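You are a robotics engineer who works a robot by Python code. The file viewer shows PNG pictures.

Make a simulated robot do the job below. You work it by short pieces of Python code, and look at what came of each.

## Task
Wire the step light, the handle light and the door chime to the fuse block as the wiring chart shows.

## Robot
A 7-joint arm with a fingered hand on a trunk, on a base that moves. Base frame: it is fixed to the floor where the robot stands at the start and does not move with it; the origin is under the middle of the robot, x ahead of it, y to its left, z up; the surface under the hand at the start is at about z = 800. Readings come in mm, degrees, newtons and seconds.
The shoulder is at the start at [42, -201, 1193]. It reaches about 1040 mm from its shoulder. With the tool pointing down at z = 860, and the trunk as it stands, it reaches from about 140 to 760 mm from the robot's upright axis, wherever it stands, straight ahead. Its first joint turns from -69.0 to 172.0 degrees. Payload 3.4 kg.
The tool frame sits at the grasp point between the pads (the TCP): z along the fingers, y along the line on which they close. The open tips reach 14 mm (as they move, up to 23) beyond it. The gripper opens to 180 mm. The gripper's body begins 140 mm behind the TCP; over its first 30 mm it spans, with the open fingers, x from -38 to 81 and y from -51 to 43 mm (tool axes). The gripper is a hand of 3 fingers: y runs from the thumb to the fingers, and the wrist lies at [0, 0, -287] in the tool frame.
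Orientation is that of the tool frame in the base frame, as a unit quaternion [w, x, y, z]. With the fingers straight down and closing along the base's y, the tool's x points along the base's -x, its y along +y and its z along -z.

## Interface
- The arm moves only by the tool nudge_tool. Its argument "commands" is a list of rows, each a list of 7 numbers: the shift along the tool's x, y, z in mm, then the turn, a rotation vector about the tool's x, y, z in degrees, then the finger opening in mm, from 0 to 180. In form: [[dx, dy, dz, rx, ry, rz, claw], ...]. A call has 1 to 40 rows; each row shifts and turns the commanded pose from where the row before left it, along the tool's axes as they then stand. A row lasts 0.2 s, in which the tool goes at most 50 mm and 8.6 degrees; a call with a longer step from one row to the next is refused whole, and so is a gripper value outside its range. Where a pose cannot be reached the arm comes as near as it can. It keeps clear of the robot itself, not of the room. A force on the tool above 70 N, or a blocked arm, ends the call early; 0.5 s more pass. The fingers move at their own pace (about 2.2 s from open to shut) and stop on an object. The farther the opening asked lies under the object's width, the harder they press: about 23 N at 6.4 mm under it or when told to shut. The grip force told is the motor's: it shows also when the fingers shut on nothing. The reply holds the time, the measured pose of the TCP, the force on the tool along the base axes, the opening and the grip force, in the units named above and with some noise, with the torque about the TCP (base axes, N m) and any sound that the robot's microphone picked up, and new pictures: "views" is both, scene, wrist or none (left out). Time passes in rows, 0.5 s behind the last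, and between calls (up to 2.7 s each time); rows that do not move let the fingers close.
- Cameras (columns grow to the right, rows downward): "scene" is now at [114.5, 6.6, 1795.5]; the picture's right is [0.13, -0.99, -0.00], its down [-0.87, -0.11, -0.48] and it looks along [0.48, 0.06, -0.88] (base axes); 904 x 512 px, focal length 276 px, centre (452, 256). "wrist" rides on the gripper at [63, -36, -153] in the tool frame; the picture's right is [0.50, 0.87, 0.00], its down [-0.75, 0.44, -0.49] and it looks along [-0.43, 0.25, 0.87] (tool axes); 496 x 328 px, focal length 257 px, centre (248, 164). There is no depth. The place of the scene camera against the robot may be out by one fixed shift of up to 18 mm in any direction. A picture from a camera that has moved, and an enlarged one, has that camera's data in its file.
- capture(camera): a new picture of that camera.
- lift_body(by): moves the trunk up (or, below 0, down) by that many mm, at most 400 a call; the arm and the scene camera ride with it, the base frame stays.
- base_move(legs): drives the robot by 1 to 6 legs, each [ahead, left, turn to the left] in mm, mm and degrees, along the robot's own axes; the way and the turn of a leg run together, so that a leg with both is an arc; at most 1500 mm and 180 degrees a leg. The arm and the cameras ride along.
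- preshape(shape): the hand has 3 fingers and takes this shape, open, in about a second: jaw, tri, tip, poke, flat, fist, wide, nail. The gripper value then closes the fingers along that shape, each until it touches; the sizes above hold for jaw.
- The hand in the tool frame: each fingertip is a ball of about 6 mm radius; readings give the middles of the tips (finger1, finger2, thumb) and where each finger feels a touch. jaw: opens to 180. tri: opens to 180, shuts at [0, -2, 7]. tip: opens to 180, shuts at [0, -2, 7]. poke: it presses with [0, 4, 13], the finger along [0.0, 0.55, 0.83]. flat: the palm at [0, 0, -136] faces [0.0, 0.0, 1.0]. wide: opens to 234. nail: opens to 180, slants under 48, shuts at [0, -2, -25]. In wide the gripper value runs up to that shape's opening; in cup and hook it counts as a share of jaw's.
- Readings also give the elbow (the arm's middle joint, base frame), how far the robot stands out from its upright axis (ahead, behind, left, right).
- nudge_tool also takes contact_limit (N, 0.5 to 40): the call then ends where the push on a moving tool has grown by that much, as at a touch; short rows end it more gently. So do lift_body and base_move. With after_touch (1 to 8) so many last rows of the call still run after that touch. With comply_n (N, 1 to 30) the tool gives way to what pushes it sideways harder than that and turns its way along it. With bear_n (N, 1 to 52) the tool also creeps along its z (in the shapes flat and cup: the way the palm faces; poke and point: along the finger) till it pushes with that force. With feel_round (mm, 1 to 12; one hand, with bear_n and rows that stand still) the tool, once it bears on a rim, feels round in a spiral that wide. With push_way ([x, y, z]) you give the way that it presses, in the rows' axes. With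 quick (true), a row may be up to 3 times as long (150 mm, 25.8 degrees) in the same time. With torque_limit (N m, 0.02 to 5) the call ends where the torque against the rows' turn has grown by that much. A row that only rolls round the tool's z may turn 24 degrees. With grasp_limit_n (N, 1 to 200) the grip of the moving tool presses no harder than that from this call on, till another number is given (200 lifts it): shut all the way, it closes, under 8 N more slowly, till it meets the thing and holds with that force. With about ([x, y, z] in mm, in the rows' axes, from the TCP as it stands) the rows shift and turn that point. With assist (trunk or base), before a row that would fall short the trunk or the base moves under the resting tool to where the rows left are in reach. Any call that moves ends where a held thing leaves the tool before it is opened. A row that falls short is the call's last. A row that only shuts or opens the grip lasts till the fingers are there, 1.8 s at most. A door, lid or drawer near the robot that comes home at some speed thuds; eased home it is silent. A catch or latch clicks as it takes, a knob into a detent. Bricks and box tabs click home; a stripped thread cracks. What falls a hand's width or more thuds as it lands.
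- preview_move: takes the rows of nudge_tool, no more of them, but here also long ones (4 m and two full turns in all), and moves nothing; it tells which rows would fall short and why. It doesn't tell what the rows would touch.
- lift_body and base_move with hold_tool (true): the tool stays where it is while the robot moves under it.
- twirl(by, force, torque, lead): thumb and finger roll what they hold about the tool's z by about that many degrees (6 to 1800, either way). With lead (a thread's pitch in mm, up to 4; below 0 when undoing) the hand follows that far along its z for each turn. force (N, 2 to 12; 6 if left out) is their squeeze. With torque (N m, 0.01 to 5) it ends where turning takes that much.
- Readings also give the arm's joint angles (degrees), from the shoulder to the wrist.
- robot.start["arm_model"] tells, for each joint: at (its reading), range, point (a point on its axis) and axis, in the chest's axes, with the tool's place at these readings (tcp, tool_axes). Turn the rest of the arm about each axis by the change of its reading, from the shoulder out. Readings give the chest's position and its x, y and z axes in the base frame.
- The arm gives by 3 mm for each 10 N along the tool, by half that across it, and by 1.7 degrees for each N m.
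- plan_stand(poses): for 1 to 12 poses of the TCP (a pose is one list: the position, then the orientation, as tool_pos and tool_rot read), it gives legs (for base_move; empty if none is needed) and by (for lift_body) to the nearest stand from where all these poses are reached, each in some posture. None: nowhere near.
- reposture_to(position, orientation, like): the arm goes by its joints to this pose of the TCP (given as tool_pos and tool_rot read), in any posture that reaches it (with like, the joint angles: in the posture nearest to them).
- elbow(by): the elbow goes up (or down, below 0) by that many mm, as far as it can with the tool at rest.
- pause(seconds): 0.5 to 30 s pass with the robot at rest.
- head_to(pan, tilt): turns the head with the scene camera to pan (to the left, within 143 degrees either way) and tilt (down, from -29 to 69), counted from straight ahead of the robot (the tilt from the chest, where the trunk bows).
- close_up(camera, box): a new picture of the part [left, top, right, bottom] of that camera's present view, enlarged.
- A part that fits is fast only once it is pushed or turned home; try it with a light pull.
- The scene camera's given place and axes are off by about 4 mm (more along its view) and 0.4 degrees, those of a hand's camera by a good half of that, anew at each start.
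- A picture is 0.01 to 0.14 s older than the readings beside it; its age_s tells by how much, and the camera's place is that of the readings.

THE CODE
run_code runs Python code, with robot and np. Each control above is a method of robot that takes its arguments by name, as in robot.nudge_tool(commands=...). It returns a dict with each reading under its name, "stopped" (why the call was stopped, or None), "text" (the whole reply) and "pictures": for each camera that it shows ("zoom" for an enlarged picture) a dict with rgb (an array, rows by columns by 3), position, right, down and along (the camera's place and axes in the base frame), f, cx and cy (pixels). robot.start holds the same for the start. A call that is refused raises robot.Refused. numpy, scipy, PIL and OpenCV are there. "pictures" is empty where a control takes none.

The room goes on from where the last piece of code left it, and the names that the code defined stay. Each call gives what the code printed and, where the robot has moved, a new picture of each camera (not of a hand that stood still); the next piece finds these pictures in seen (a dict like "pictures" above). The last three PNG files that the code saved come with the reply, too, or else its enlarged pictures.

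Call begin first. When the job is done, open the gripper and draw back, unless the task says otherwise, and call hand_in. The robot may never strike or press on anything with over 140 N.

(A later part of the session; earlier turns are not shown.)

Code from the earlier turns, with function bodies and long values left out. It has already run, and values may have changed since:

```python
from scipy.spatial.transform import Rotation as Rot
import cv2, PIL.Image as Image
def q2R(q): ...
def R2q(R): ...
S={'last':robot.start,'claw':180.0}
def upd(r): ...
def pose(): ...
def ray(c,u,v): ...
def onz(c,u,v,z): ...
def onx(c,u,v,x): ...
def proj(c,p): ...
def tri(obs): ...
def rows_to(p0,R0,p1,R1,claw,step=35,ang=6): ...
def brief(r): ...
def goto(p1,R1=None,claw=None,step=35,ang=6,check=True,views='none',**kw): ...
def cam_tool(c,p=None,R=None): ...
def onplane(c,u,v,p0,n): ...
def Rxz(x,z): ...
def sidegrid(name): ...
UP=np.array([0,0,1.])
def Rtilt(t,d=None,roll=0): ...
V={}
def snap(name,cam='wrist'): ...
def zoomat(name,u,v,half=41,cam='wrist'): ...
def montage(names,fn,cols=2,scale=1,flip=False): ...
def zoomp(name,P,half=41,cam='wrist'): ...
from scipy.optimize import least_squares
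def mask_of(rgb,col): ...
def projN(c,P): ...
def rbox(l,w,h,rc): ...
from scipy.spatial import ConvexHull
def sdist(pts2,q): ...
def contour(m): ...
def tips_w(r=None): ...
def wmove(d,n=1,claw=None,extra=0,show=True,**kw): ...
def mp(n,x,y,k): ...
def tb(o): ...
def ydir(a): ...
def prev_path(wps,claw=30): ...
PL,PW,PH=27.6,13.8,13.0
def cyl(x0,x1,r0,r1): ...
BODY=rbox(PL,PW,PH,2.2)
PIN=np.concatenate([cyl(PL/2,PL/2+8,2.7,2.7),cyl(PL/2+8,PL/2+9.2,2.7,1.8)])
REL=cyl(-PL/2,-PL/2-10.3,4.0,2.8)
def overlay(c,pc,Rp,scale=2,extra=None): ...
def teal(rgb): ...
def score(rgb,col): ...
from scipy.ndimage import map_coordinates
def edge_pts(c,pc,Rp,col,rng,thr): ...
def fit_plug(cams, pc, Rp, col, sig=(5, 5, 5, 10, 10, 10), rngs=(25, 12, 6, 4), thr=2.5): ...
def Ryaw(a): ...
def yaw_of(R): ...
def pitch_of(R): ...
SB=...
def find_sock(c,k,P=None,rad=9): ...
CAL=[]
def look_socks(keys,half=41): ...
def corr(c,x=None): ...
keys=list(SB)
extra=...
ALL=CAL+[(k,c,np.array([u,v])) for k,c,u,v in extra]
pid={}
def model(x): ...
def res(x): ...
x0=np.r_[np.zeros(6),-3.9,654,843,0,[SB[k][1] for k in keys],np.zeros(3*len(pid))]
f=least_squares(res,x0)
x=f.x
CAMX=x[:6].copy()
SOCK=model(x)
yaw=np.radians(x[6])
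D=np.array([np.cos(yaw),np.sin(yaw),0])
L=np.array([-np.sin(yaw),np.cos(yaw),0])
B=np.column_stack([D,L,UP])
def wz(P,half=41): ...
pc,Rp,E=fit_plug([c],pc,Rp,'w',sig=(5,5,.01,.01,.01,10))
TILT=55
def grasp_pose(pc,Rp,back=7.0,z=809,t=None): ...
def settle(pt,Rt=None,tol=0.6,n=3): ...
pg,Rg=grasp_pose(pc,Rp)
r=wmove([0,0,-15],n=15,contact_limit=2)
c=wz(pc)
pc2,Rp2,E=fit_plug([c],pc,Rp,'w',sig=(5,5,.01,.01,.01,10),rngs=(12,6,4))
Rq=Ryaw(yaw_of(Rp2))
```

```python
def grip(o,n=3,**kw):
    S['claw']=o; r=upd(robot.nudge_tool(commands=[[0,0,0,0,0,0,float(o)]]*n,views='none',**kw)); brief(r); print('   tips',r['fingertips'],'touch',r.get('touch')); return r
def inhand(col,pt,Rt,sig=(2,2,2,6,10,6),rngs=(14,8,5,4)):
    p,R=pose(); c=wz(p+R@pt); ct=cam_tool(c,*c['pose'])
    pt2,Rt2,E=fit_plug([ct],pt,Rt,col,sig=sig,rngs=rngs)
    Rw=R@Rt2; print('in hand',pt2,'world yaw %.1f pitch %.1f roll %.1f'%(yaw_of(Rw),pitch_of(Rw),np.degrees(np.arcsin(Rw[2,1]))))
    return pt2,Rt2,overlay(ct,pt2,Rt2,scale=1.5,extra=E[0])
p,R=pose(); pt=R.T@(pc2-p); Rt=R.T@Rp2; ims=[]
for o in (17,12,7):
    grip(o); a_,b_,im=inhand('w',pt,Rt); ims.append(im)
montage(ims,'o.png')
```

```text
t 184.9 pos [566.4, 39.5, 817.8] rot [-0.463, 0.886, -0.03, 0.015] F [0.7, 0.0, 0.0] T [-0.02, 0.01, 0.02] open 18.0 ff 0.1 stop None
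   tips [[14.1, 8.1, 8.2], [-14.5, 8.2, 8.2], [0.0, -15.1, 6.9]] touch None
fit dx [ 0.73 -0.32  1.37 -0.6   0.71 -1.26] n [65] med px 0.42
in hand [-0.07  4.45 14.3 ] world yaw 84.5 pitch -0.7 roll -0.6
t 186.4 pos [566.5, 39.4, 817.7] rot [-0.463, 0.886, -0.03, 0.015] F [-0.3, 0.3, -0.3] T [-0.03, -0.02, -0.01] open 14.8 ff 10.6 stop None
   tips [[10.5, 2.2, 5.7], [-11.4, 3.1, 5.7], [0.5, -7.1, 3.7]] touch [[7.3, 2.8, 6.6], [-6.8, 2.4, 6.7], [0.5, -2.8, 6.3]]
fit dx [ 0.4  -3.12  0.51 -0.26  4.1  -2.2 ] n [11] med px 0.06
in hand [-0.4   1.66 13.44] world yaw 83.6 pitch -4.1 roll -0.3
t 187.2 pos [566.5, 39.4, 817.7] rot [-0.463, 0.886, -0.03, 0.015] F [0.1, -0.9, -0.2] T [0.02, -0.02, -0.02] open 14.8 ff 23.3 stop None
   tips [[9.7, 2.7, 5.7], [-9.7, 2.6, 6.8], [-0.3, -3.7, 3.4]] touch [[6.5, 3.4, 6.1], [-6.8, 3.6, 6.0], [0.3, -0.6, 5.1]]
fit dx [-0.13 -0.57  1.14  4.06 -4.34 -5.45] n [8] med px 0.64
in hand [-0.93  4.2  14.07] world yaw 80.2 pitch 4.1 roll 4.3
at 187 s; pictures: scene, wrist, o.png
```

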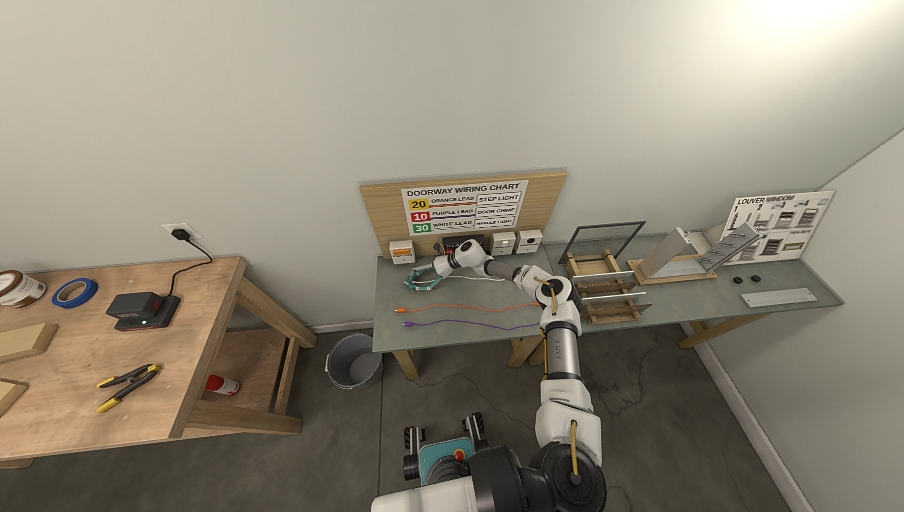

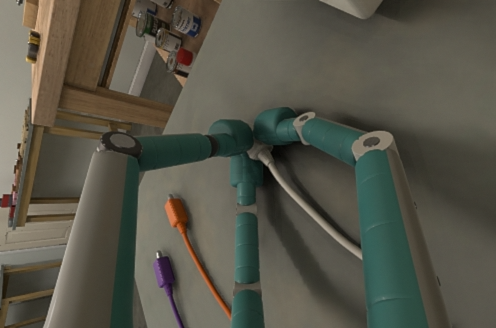

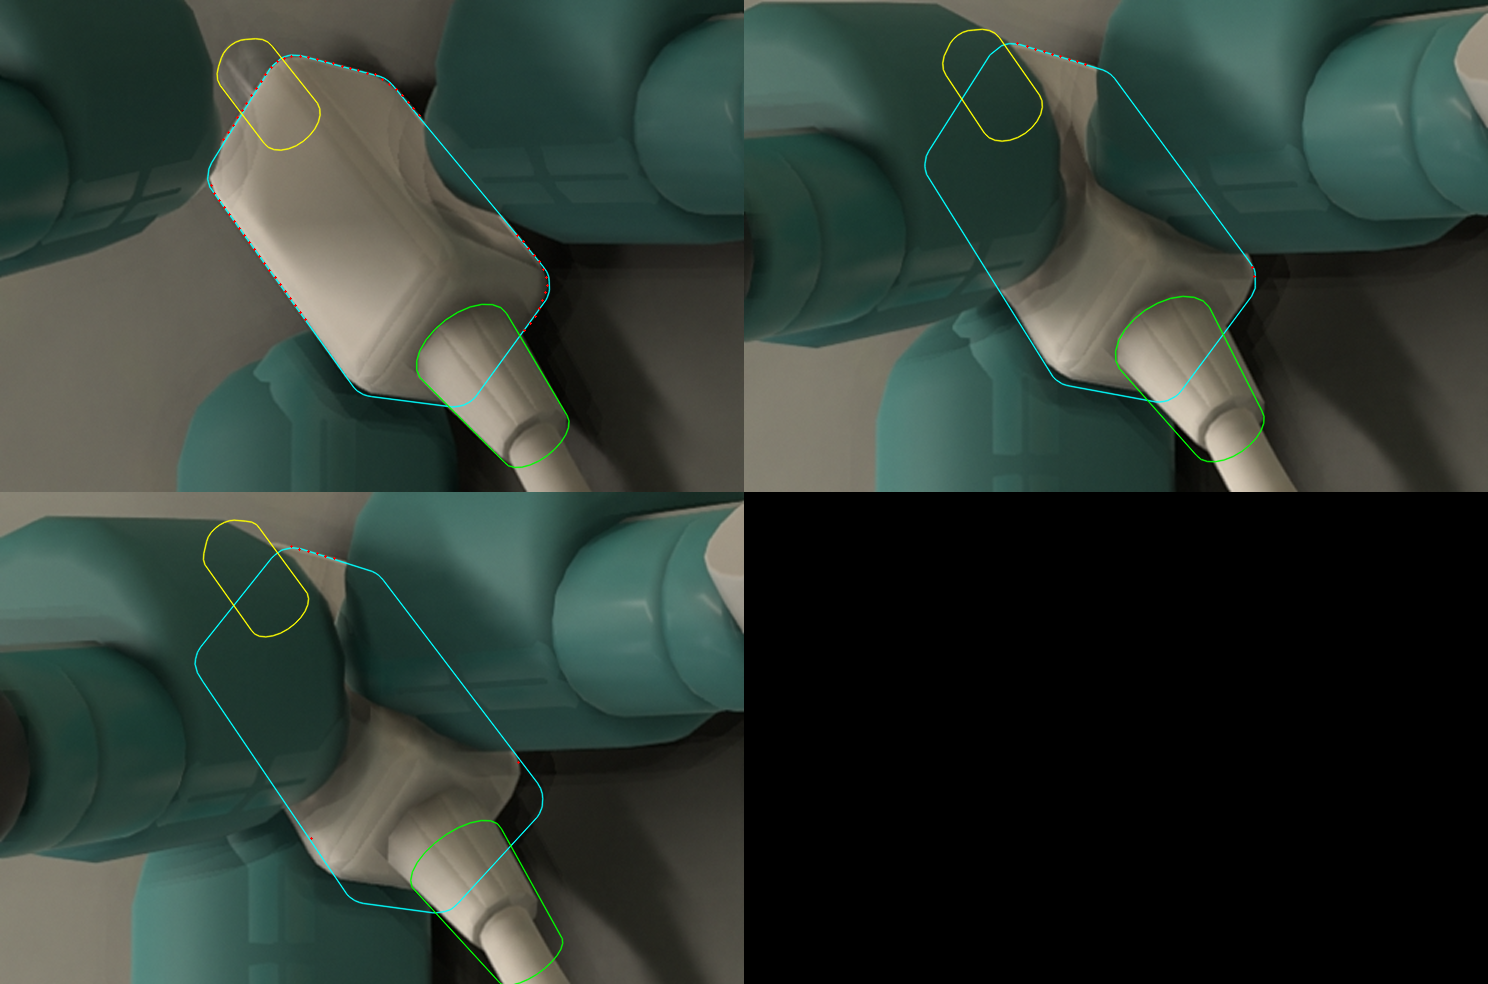

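```python
r=wmove([0,0,40],n=8,extra=1); print(r['fingertips'],r.get('touch'))
p,R=pose(); c=wz(p+R@pt)
def sz(P,half=25):
    c=robot.capture(camera='scene')['pictures']['scene']; u,v=proj(c,P); return zoomat('tmps',u,v,half,'scene')
s=sz(p+R@pt,half=40)
Image.fromarray(cv2.resize(c['rgb'],None,fx=2,fy=2,interpolation=cv2.INTER_CUBIC)).save('o.png'); Image.fromarray(s['rgb']).save('o2.png')
```

```text
t 189.2 pos [566.6, 38.3, 858.9] rot [-0.463, 0.886, -0.03, 0.015] F [0.1, 0.4, 0.0] T [0.01, 0.01, 0.0] open 13.4 ff 23.2 stop None
[[10.8, 3.7, 6.2], [-10.2, 3.5, 5.8], [-0.3, -3.7, 3.4]] [[7.5, 4.1, 5.6], [-6.7, 4.5, 6.3], [-0.1, -1.3, 5.1]]
at 189 s; pictures: scene, wrist, o.png, o2.png
```

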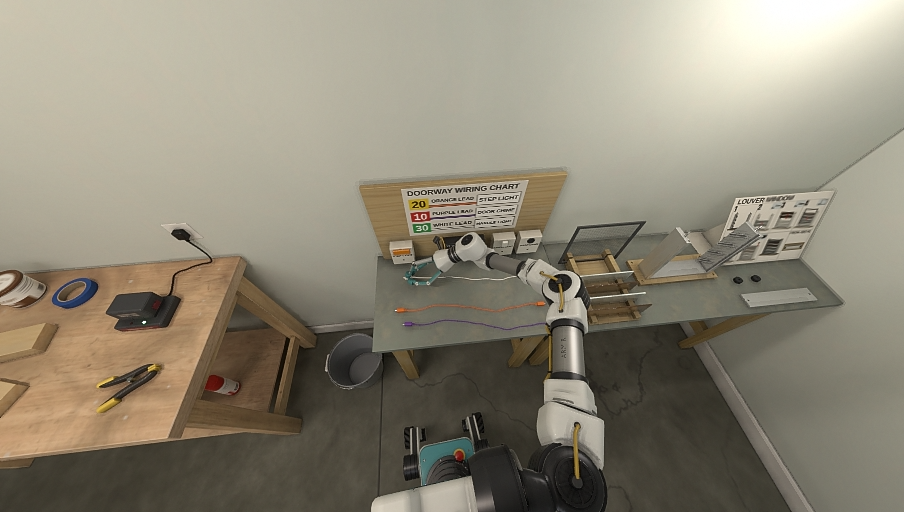

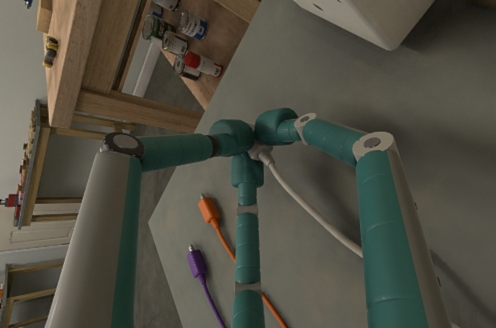

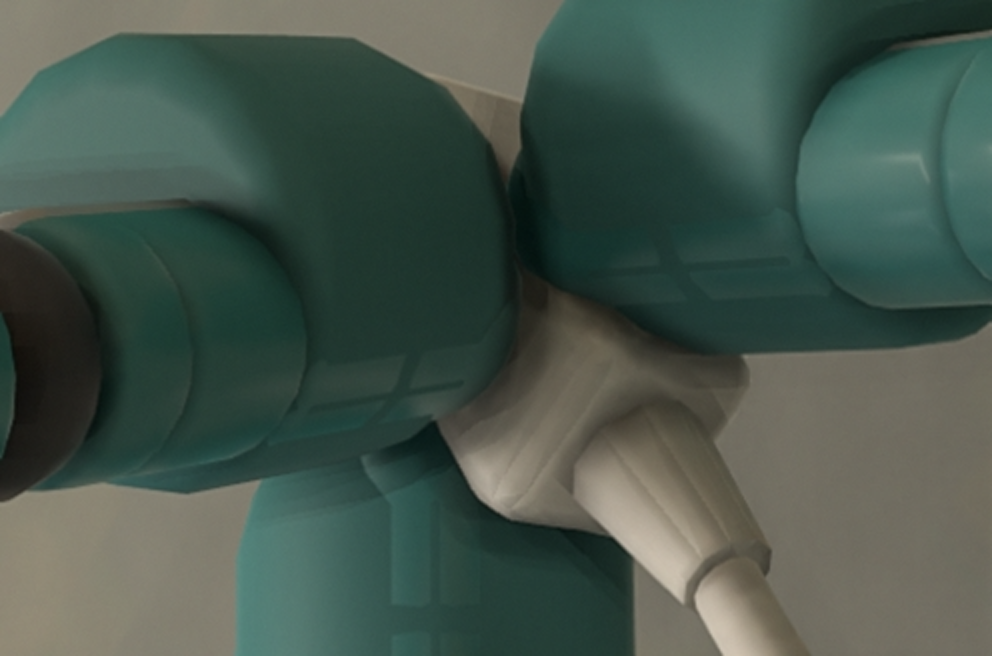

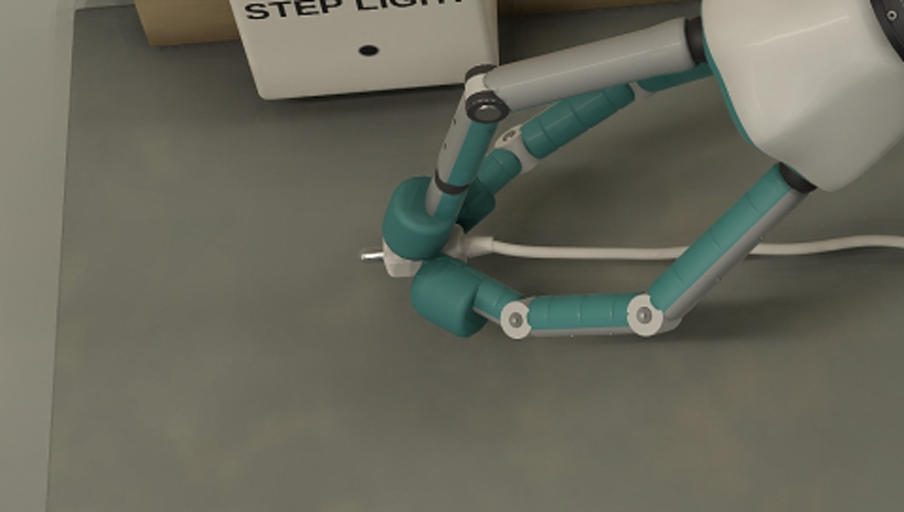

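```python
def edge_pts2(c,pc,Rp,col,rng):
    rgb=c['rgb']; f=cv2.GaussianBlur(rgb.astype(np.float32),(0,0),0.9); r_,g_,b_=f[...,0],f[...,1],f[...,2]
    if col=='w': sc=r_*0.5+(r_-g_)*2.5
    elif col=='o': sc=(r_-g_)*1.0
    else: sc=(b_-g_)*1.0+(r_-g_)*1.0
    tl=teal(rgb); H,W=sc.shape; parts=[projN(c,M@Rp.T+pc) for M in (BODY,REL)]; outs=[]
    cord=projN(c,cyl(-PL/2-10.3,-PL/2-25,2.4,2.4)@Rp.T+pc); pin=projN(c,PIN@Rp.T+pc)
    for ip,pts in enumerate(parts):
        hv=pts[ConvexHull(pts).vertices]; hv2=np.vstack([hv,hv[:1]]); seg=np.linalg.norm(np.diff(hv2,axis=0),axis=1); s=np.r_[0,np.cumsum(seg)]; out=[]
        for t in np.arange(0,s[-1],4.0):
            i=min(np.searchsorted(s,t,side='right')-1,len(seg)-1); q=hv2[i]+(hv2[i+1]-hv2[i])*(t-s[i])/seg[i]
            e=(hv2[i+1]-hv2[i])/seg[i]; n=np.array([e[1],-e[0]])
            if sdist(parts[1-ip],q[None])[0]<4 or sdist(cord,q[None])[0]<3: continue
            k=np.arange(-rng,rng+.01,0.5); Q=q+k[:,None]*n
            if Q[:,0].min()<8 or Q[:,1].min()<8 or Q[:,0].max()>W-9 or Q[:,1].max()>H-9: continue
            g=-np.gradient(map_coordinates(sc,[Q[:,1]-.5,Q[:,0]-.5],order=1),0.5); j=np.argmax(g)
            qi=Q[j]-4*n; qo=Q[j]+4*n
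            if tl[int(qi[1]),int(qi[0])]: continue
            # a teal outside is a true edge only on the far (left finger) side
            if tl[int(qo[1]),int(qo[0])]:
                o,d=ray(c,*Q[j]); X=Rp.T@(o+d*((pc-o)@d)-pc)
                if not(X[1]>0 and X[0]<-7): continue
            if g[j]>1.5 and 0<j<len(k)-1: out.append(Q[j])
        outs.append(np.array(out).reshape(-1,2))
    return outs
def fit_hand(ct,pt,Rt,col,rngs=(10,6,4,3),man=None,verbose=True):
    # parameters: centre (3), then roll, pitch, yaw about a nominal plug frame in the tool
    t=np.radians(TILT); Rn=Rxz([0,-np.cos(t),np.sin(t)],[0,-np.sin(t),-np.cos(t)])
    x=np.r_[pt,np.degrees(Rot.from_matrix(Rn.T@Rt).as_rotvec())]
    P_=lambda x:(x[:3],Rn@Rot.from_rotvec(np.radians(x[3:])).as_matrix())
    pr=lambda x:[x[0]/0.7,(x[1]-3)/5,(x[2]-13)/5,x[3]/2,(x[4]-8)/15,x[5]/2]
    for rng in ([None] if man is not None else [])+list(rngs):
        E=man if rng is None else edge_pts2(ct,*P_(x),col,rng)
        def res(x):
            p,R=P_(x); return np.concatenate([sdist(projN(ct,M@R.T+p),e)*0.6 for M,e in zip((BODY,REL),E) if len(e)]+[pr(x)])
        f=least_squares(res,x,loss='soft_l1',f_scale=1.0); x=f.x
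    p,R=P_(x)
    if verbose: print('in hand',p,'roll,pitch-down,yaw',x[3:],'n',[len(e) for e in E],'med px %.2f'%(np.median(abs(f.fun[:-6]))/0.6),'pin tip',p+R[:,0]*(PL/2+9.2))
    return p,R,np.vstack(E)
ct=cam_tool(c,*c['pose'])
man=[np.array([(445,430),(462,465),(480,495),(520,520),(560,527),(598,532),(748,370),(742,398),(728,420),(718,436),(440,78),(480,89),(518,101)])/2,np.array([(612,540),(650,570),(686,603),(722,455),(745,500),(768,548),(770,565),(695,608)])/2]
pt1,Rt1,E=fit_hand(ct,pt,Rt,'w',rngs=(),man=man)
pt1,Rt1,E=fit_hand(ct,pt1,Rt1,'w',rngs=(5,4,3))
Image.fromarray(overlay(ct,pt1,Rt1,extra=E)).save('o.png')
```

```text
in hand [ 0.05  6.11 16.26] roll,pitch-down,yaw [-0.59  3.53 -0.69] n [13, 8] med px 0.51 pin tip [ 0.33 -5.89 35.87]
in hand [-0.19  5.69 16.68] roll,pitch-down,yaw [ 0.62  0.74 -2.02] n [29, 19] med px 0.51 pin tip [ 0.62 -7.25 35.68]
at 189 s; pictures: o.png
```

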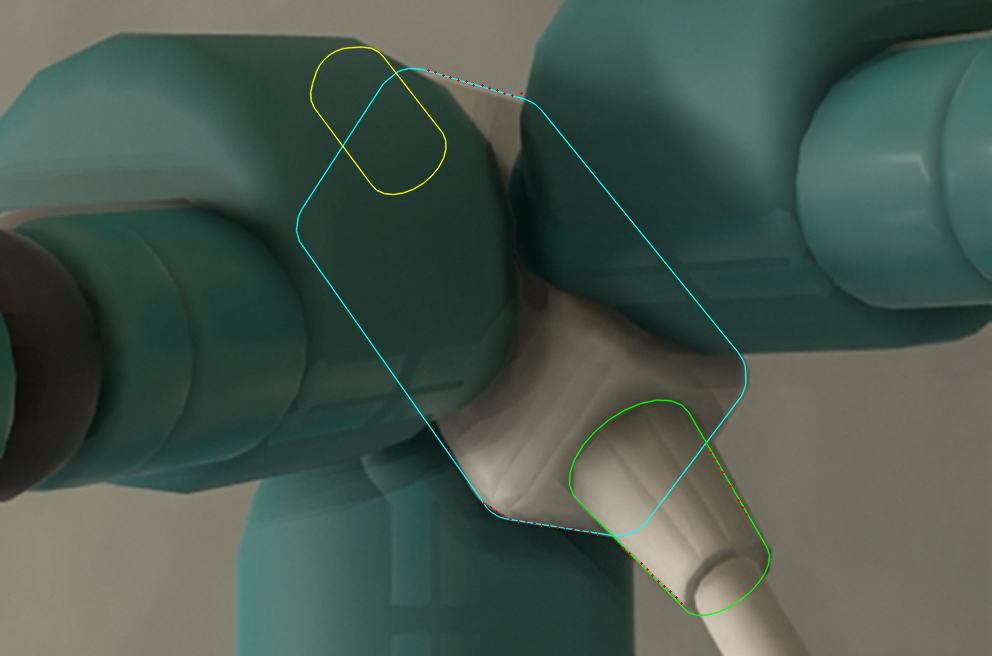

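```python
s1=sz(p+R@pt,half=12); s1_pose=pose()
r=goto([520,-50,880],Rtilt(55,ydir(45),-90),step=12,ang=4)
r=goto([510,-170,880],Rtilt(55,D,-90),step=12,ang=4)
r=goto([550,-242,865],step=12); print(r['joint angles'],r['elbow'],r['fingertips'])
p,R=pose(); c=wz(p+R@pt1); ct=cam_tool(c,*c['pose'])
pt2,Rt2,E=fit_hand(ct,pt1,Rt1,'w',rngs=(10,6,4,3))
Image.fromarray(overlay(ct,pt2,Rt2,extra=E)).save('o.png')
s=sz(p+R@pt+D*30,half=45); Image.fromarray(s['rgb']).save('o2.png'); Image.fromarray(s1['rgb']).save('o3.png')
```

```text
t 192.1 pos [518.6, -48.5, 878.4] rot [-0.427, 0.819, -0.339, 0.179] F [0.1, -0.9, 0.6] T [0.01, 0.01, 0.0] open 12.6 ff 21.6 stop None
t 195.4 pos [509.0, -170.4, 880.1] rot [0.314, -0.604, 0.649, -0.34] F [-0.4, -0.7, 0.2] T [0.04, -0.01, 0.04] open 12.6 ff 19.4 stop None
t 197.3 pos [551.6, -242.9, 866.1] rot [0.314, -0.604, 0.649, -0.34] F [-0.9, 0.0, -1.1] T [0.0, 0.0, 0.05] open 12.6 ff 19.7 stop None
[89.0, 57.8, -120.8, 120.3, 4.5, -61.5, -74.4] [136.1, -513.0, 1158.6] [[10.8, 3.7, 6.2], [-10.2, 3.5, 5.8], [-0.2, -4.4, 4.5]]
in hand [ 0.04  5.65 16.94] roll,pitch-down,yaw [-0.05  7.33 -1.78] n [25, 22] med px 0.46 pin tip [ 0.76 -5.02 37.3 ]
at 198 s; pictures: scene, wrist, o.png, o2.png, o3.png
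```

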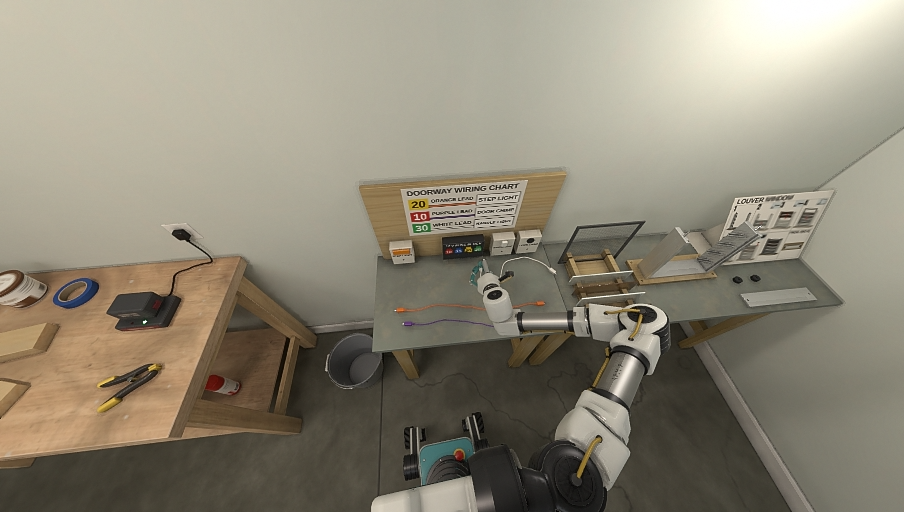

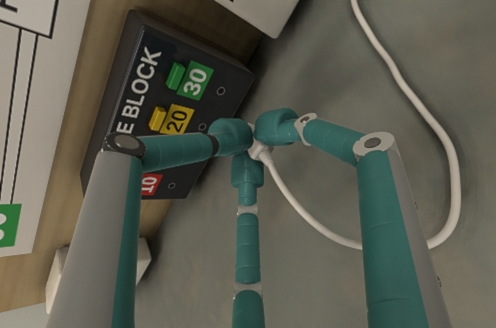

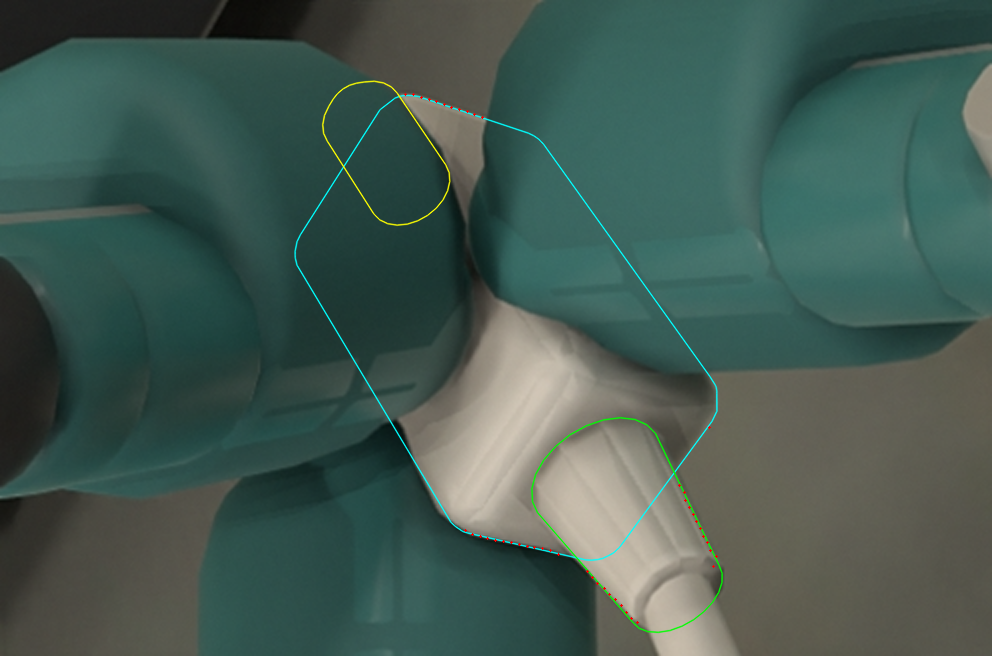

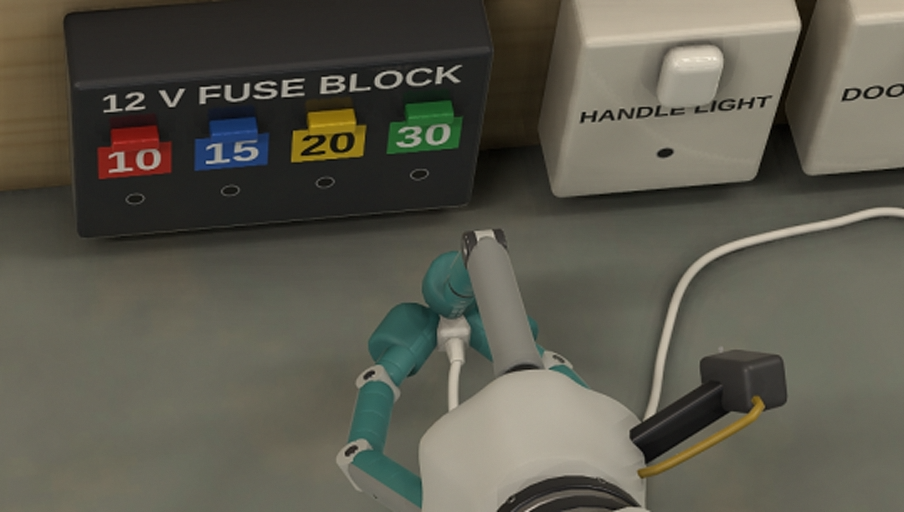

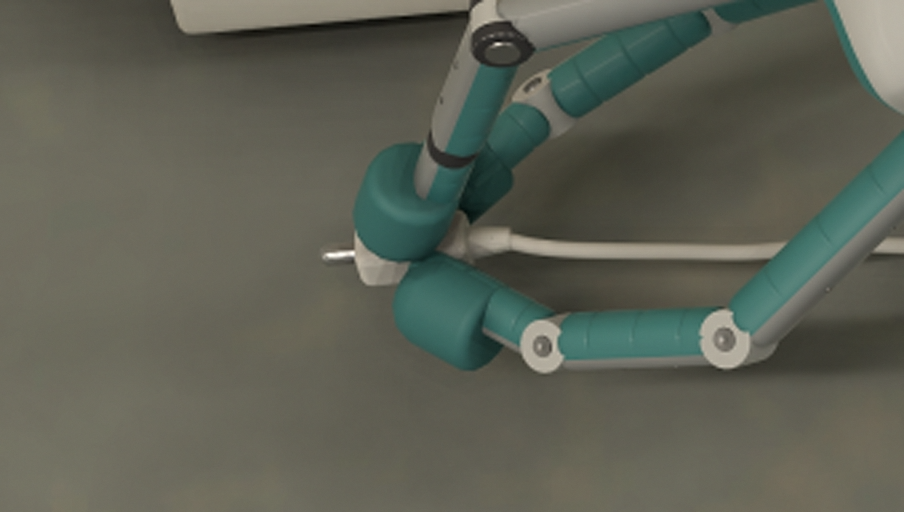

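```python
def tip_of(pt,Rt): return pt+Rt[:,0]*(PL/2+9.2)
def plug_target(pt,Rt,P,gap,yawfac=0.5):
    a=Rt[:,0].copy(); a[0]*=yawfac; a/=np.linalg.norm(a)
    Ft=Rxz([1,0,0],a); Fw=Rxz(-L,D); R=Fw@Ft.T
    return P-D*gap-R@tip_of(pt,Rt),R
def tipB(pt,Rt,P):
    p,R=pose(); return B.T@(p+R@tip_of(pt,Rt)-P)
def remeasure(col,pt,Rt,rngs=(8,5,4,3),fn='o.png'):
    p,R=pose(); c=wz(p+R@pt); ct=cam_tool(c,*c['pose'])
    pt,Rt,E=fit_hand(ct,pt,Rt,col,rngs=rngs)
    Rw=R@Rt; print('   world yaw-D %.1f pitch %.1f'%(yaw_of(Rw)-np.degrees(yaw),pitch_of(Rw)))
    if fn: Image.fromarray(overlay(ct,pt,Rt,extra=E)).save(fn)
    return pt,Rt
def sock_offsets(keys):
    c0=robot.capture(camera='wrist')['pictures']['wrist']; c0['pose']=pose(); c0=corr(c0); tl=teal(c0['rgb']); out={}
    for k in keys:
        u,v=proj(c0,SOCK[k])
        if (SOCK[k]-c0['position'])@c0['along']<50 or not(12<u<484 and 12<v<316) or tl[int(v),int(u)]: continue
        z=corr(zoomat('tmp2',u,v,41)); uv,q,Wp=find_sock(z,k,rad=5)
        if q>0.7: out[k]=B.T@(Wp-SOCK[k])
    print('socket offsets',{k:v[1:].round(1).tolist() for k,v in out.items()}); return out
pt,Rt=pt2,Rt2
pg,Rg=plug_target(pt,Rt,SOCK['f30'],22); print(pg)
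r=goto(pg,Rg,step=8,ang=2); settle(pg,Rg)
pt,Rt=remeasure('w',pt,Rt); so=sock_offsets(SOCK); print(tipB(pt,Rt,SOCK['f30']))
print(S['last']['fingertips'])
```

```text
[ 580.77 -245.97  855.32]
t 199.0 pos [579.8, -245.1, 856.2] rot [0.355, -0.59, 0.621, -0.373] F [0.1, 0.3, 0.5] T [0.01, -0.01, -0.01] open 12.6 ff 19.7 stop None
t 201.8 pos [580.7, -245.8, 855.5] rot [0.357, -0.59, 0.62, -0.373] F [-0.2, 0.0, -1.1] T [0.01, 0.01, -0.01] open 12.9 ff 21.5 stop None
in hand [ 0.01  4.42 15.32] roll,pitch-down,yaw [-1.84  9.97 -0.7 ] n [35, 21] med px 0.51 pin tip [ 0.36 -5.31 36.15]
   world yaw-D 0.4 pitch -2.8
socket offsets {'f30': [-0.9, 1.3], 'f15': [-1.5, 1.5], 'f10': [-1.9, 1.6]}
[-23.     0.79   0.89]
[[10.8, 3.7, 6.2], [-10.2, 3.5, 5.8], [0.5, -3.8, 4.2]]
at 202 s; pictures: scene, wrist, o.png
```

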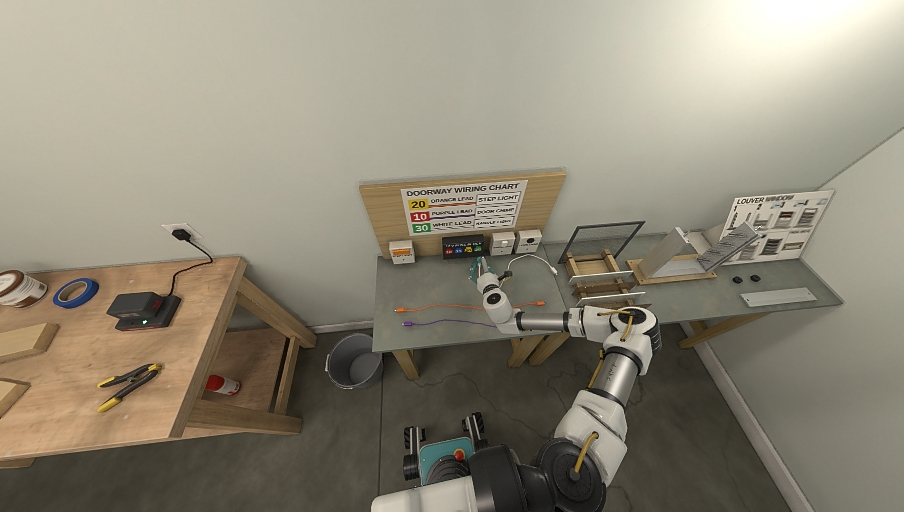

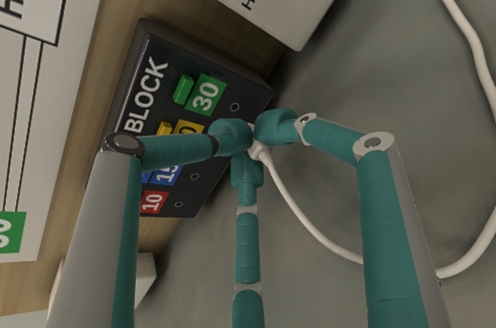

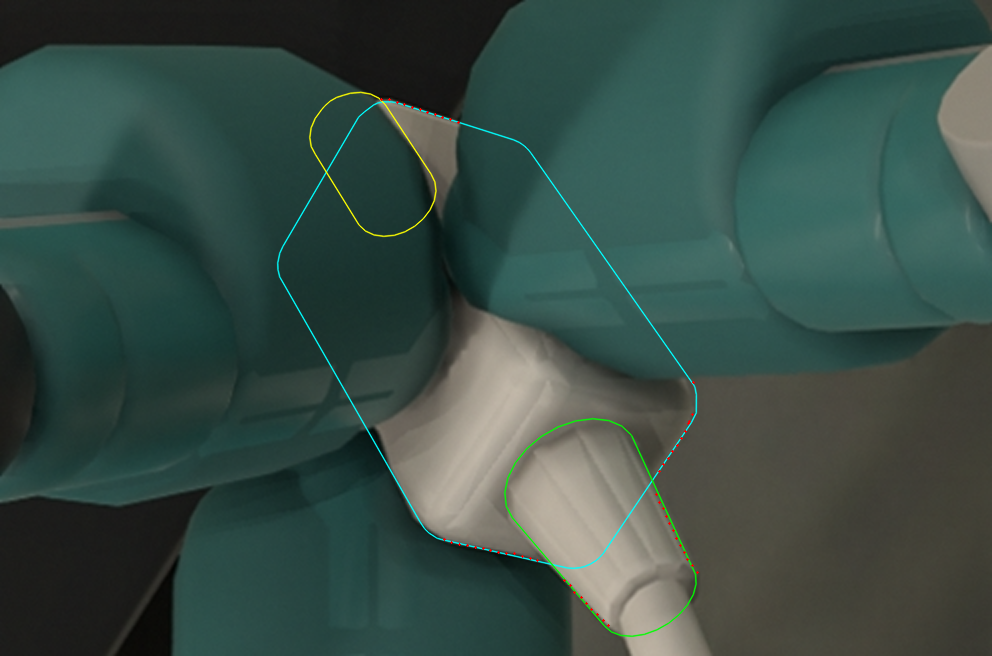

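```python
Ptg=SOCK['f30']+B@np.array([1.3,-0.4,0.5])
pg,Rg=plug_target(pt,Rt,Ptg,6)
r=goto(pg,Rg,step=5,ang=2); settle(pg,Rg,tol=0.4); print(tipB(pt,Rt,Ptg))
pt,Rt=remeasure('w',pt,Rt); so=sock_offsets(SOCK); print(tipB(pt,Rt,Ptg))
r=wmove(D*14,n=20,contact_limit=3); print(tipB(pt,Rt,Ptg),r['fingertips'],r.get('touch'),r.get('sound'))
pt_,Rt_=remeasure('w',pt,Rt,fn='o2.png'); print(tipB(pt_,Rt_,Ptg))
```

```text
t 203.2 pos [597.7, -247.7, 854.9] rot [0.369, -0.576, 0.614, -0.394] F [0.6, 0.7, 0.8] T [-0.04, -0.02, -0.02] open 12.3 ff 19.7 stop None
t 206.4 pos [596.8, -247.8, 854.8] rot [0.369, -0.58, 0.613, -0.39] F [-0.1, 0.1, 0.0] T [-0.02, -0.01, 0.02] open 12.3 ff 20.0 stop None
[-7.56  0.04  1.34]
in hand [ 0.11  4.72 15.17] roll,pitch-down,yaw [-0.54  8.29 -0.69] n [24, 23] med px 0.42 pin tip [ 0.4  -5.61 35.71]
   world yaw-D 0.1 pitch 1.6
socket offsets {'f15': [0.1, 0.3], 'f10': [0.1, 0.4]}
[-7.83 -0.02  1.8 ]
t 210.1 pos [606.3, -248.2, 854.6] rot [0.369, -0.58, 0.613, -0.39] F [-1.5, 1.0, 0.7] T [0.0, 0.04, 0.03] open 12.9 ff 20.0 stop stopped in row 16: the force on the tool changed by as much as was asked; the commanded pose now lies on the row's line, as far along as the tool got
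[1.68 0.25 1.6 ] [[10.8, 3.7, 6.2], [-9.7, 4.0, 5.9], [-0.6, -4.2, 4.0]] [[7.1, 3.7, 6.3], [-7.7, 4.1, 5.5], [0.3, 0.4, 6.0]] None
in hand [ 0.61  5.36 14.52] roll,pitch-down,yaw [ 0.46  7.97 -0.14] n [24, 22] med px 0.33 pin tip [ 0.66 -5.1  35.01]
   world yaw-D 0.7 pitch 2.0
[ 0.83 -0.02  1.43]
at 210 s; pictures: scene, wrist, o.png, o2.png
```

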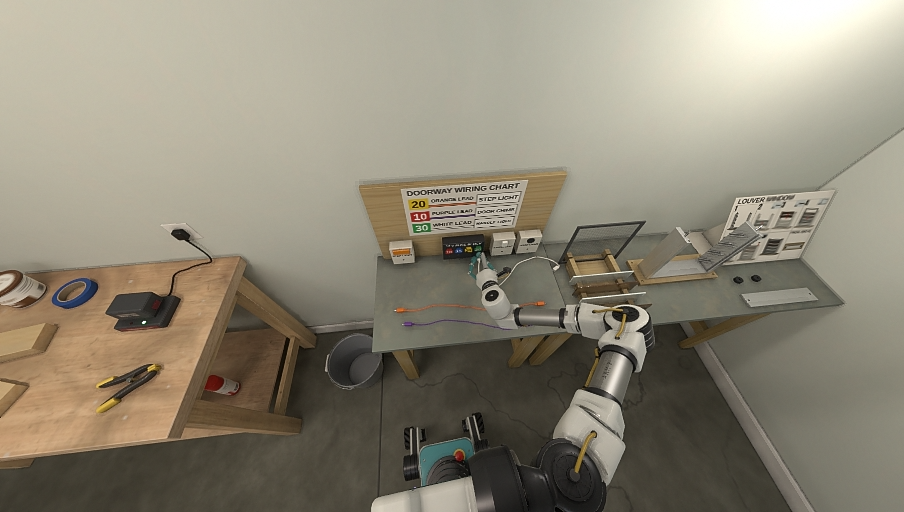

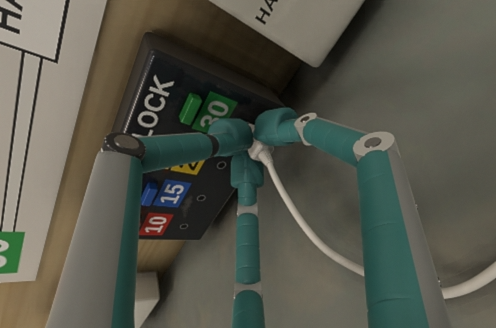

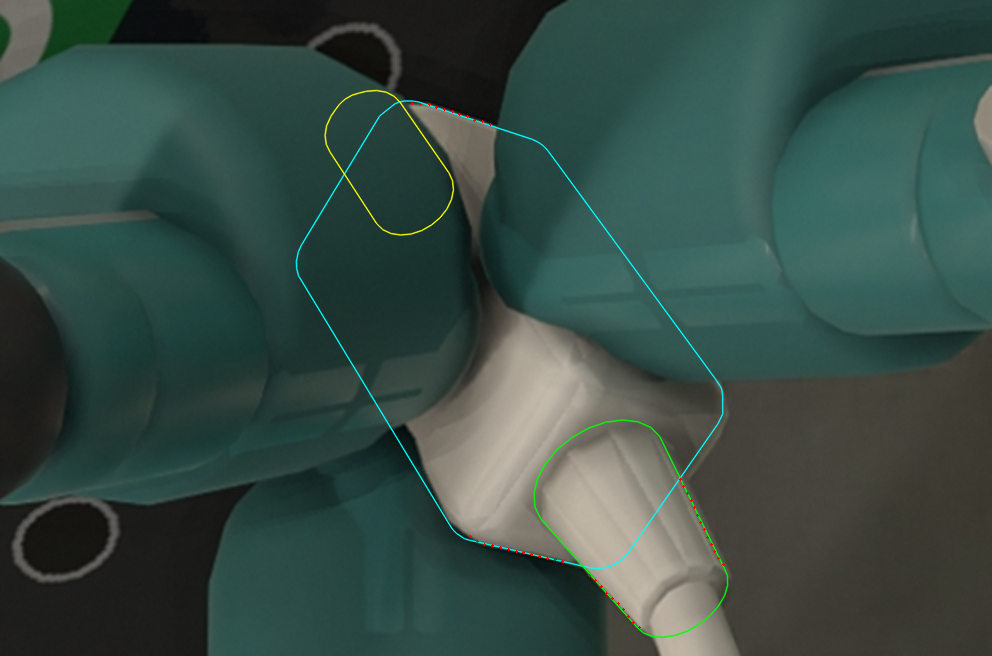

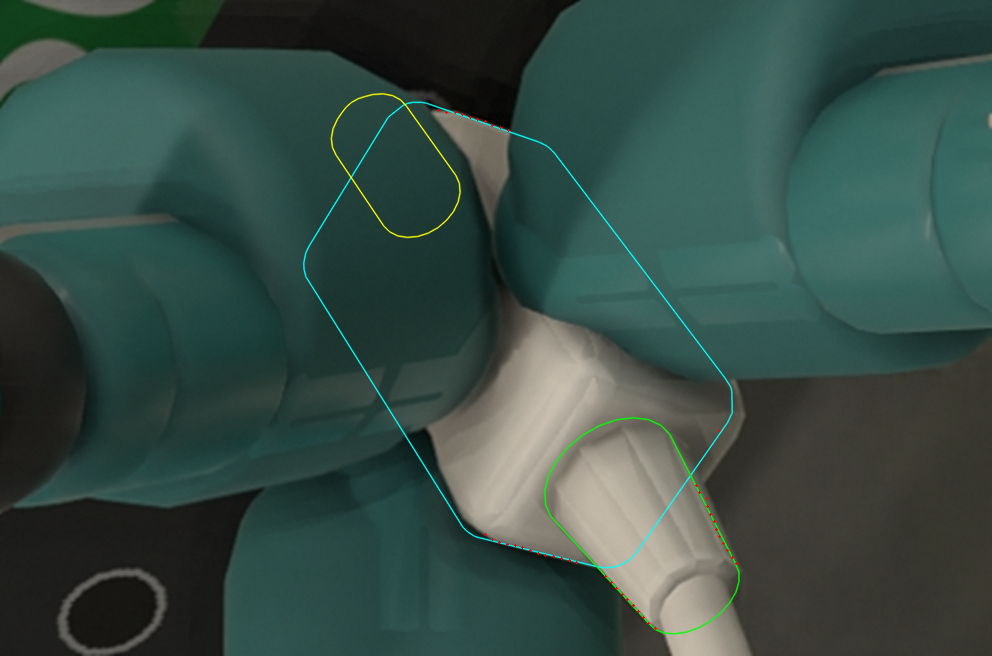

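```python
c=corr(V['tmp']); rgb=c['rgb']
for n,(u,v) in dict(top=(500,450),rear=(540,520),rear2=(720,420),side=(690,390),front=(480,140),rel=(640,520),table=(780,450),table2=(760,400),block=(640,620),black=(480,80),teal=(400,500),teal2=(400,300)).items():
    print(n,rgb[v//2-1:v//2+2,u//2-1:u//2+2].reshape(-1,3).mean(0))
f=cv2.GaussianBlur(rgb.astype(np.float32),(0,0),1.0)
a=np.clip((f[...,0]-f[...,1])*15+60,0,255).astype(np.uint8); b=np.clip(f[...,0]*1.3,0,255).astype(np.uint8)
montage([np.dstack([a]*3),np.dstack([b]*3)],'o.png',scale=1.5)
```

```text
top [178.78 170.78 156.44]
rear [134.56 128.33 116.11]
rear2 [85.22 83.33 73.44]
side [59.   60.67 53.22]
front [117.22 111.44  98.67]
rel [187.89 179.11 163.33]
table [60.56 59.56 51.56]
table2 [46.44 45.89 40.11]
block [51.56 49.89 42.56]
black [12.78 12.67 10.67]
teal [35.78 71.78 67.78]
teal2 [27.44 52.11 46.67]
at 210 s; pictures: o.png
```

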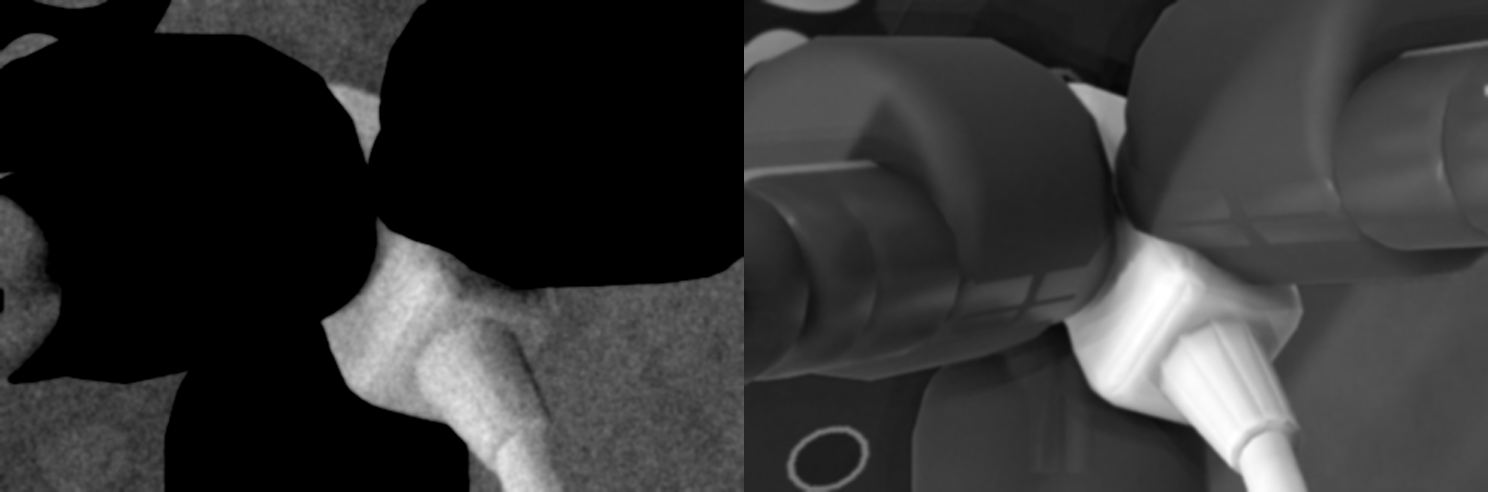

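```python
def edge_pts2(c,pc,Rp,col,rng):
    rgb=c['rgb']; f=cv2.GaussianBlur(rgb.astype(np.float32),(0,0),0.9); r_,g_,b_=f[...,0],f[...,1],f[...,2]
    if col=='w': sc=np.log(r_+25)*100
    elif col=='o': sc=(r_-g_)/(r_+g_+30)*200
    else: sc=(b_+r_-2*g_)/(r_+b_+2*g_+40)*250
    tl=teal(rgb); H,W=sc.shape; parts=[projN(c,M@Rp.T+pc) for M in (BODY,REL)]; outs=[]
    cord=projN(c,cyl(-PL/2-10.3,-PL/2-25,2.4,2.4)@Rp.T+pc)
    for ip,pts in enumerate(parts):
        vi=ConvexHull(pts).vertices; vi=np.r_[vi,vi[0]]; hv2=pts[vi]; X3=(BODY,REL)[ip][vi]
        seg=np.linalg.norm(np.diff(hv2,axis=0),axis=1); s=np.r_[0,np.cumsum(seg)]; out=[]
        for t in np.arange(0,s[-1],3.0):
            i=min(np.searchsorted(s,t,side='right')-1,len(seg)-1); w=(t-s[i])/seg[i]; q=hv2[i]+(hv2[i+1]-hv2[i])*w; X=X3[i]+(X3[i+1]-X3[i])*w
            e=(hv2[i+1]-hv2[i])/seg[i]; n=np.array([e[1],-e[0]])
            if sdist(parts[1-ip],q[None])[0]<3 or sdist(cord,q[None])[0]<3: continue
            k=np.arange(-rng,rng+.01,0.5); Q=q+k[:,None]*n
            if Q[:,0].min()<8 or Q[:,1].min()<8 or Q[:,0].max()>W-9 or Q[:,1].max()>H-9: continue
            g=-np.gradient(map_coordinates(sc,[Q[:,1]-.5,Q[:,0]-.5],order=1),0.5); j=np.argmax(g)
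            qi=Q[j]-3*n; qo=Q[j]+3*n
            if tl[int(qi[1]),int(qi[0])]: continue
            if tl[int(qo[1]),int(qo[0])] and not(X[1]>0 and X[0]<-3): continue
            if g[j]>2.5 and 0<j<len(k)-1: out.append(Q[j])
        outs.append(np.array(out).reshape(-1,2))
    return outs
ct=cam_tool(c,*c['pose'])
pt_,Rt_,E=fit_hand(ct,pt,Rt,'w',rngs=(12,10,8,6,4,3)); print(tipB(pt_,Rt_,Ptg))
Image.fromarray(overlay(ct,pt_,Rt_,extra=E)).save('o.png')
```

```text
in hand [ 0.67  6.66 14.91] roll,pitch-down,yaw [ 0.67 10.28 -0.73] n [68, 27] med px 0.45 pin tip [ 0.94 -2.96 35.8 ]
[ 0.64 -0.3  -0.84]
at 210 s; pictures: o.png
```

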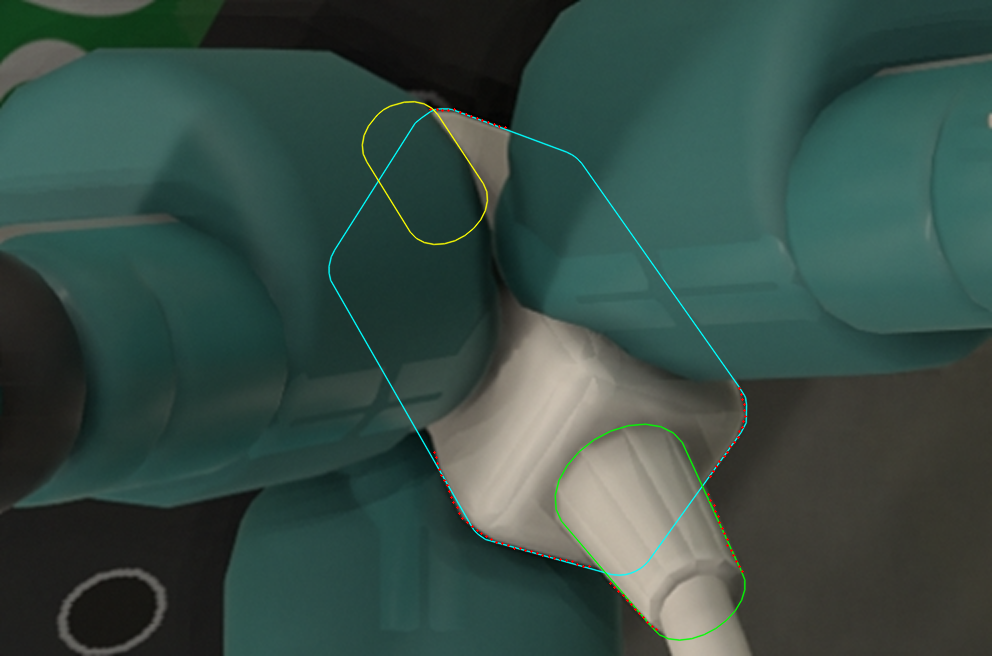

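```python
pt,Rt=pt_,Rt_
def FB(r): return (B.T@np.array(r['contact_force'])).round(1)
for i in range(6):
    r=wmove(D*1.2,n=2,extra=3,show=False); print(i,tipB(pt,Rt,Ptg),FB(r),r['opening'],r['finger_force'],r['stopped'],[l for l in r['text'].split('\n') if 'sound' in l or 'click' in l])
    if FB(r)[0]<-9: break
pt_,Rt_=remeasure('w',pt,Rt,rngs=(12,10,8,6,4,3)); print(tipB(pt_,Rt_,Ptg)); print(r['fingertips'],r.get('touch'))
```

```text
0 [ 0.88 -0.58 -0.48] [-2.2  1.1 -1. ] 12.9 21.2 None []
1 [-0.5  -0.88 -0.88] [-4.1 -0.3 -0.5] 13.0 21.9 None []
2 [ 2.19 -0.75  0.08] [-4.7  1.2 -0.6] 13.0 21.5 None []
3 [ 1.97 -0.56 -0.52] [-6.7  0.9  0.6] 13.0 21.6 None []
4 [ 3.47 -0.46 -0.22] [-8.2  1.   1. ] 13.0 21.6 None []
5 [ 3.76 -0.34 -0.52] [-9.1  0.8  1. ] 13.0 22.1 None []
in hand [ 0.23  7.25 13.87] roll,pitch-down,yaw [ 0.24 11.34 -0.61] n [71, 26] med px 0.50 pin tip [ 0.46 -1.98 34.94]
   world yaw-D 0.3 pitch -1.4
[ 2.56  0.12 -1.04]
[[10.8, 3.7, 6.2], [-9.7, 4.0, 5.9], [-0.6, -4.2, 4.0]] [[6.9, 4.0, 5.8], [-7.3, 4.1, 5.9], [-0.4, 0.2, 6.4]]
at 217 s; pictures: scene, wrist, o.png
```

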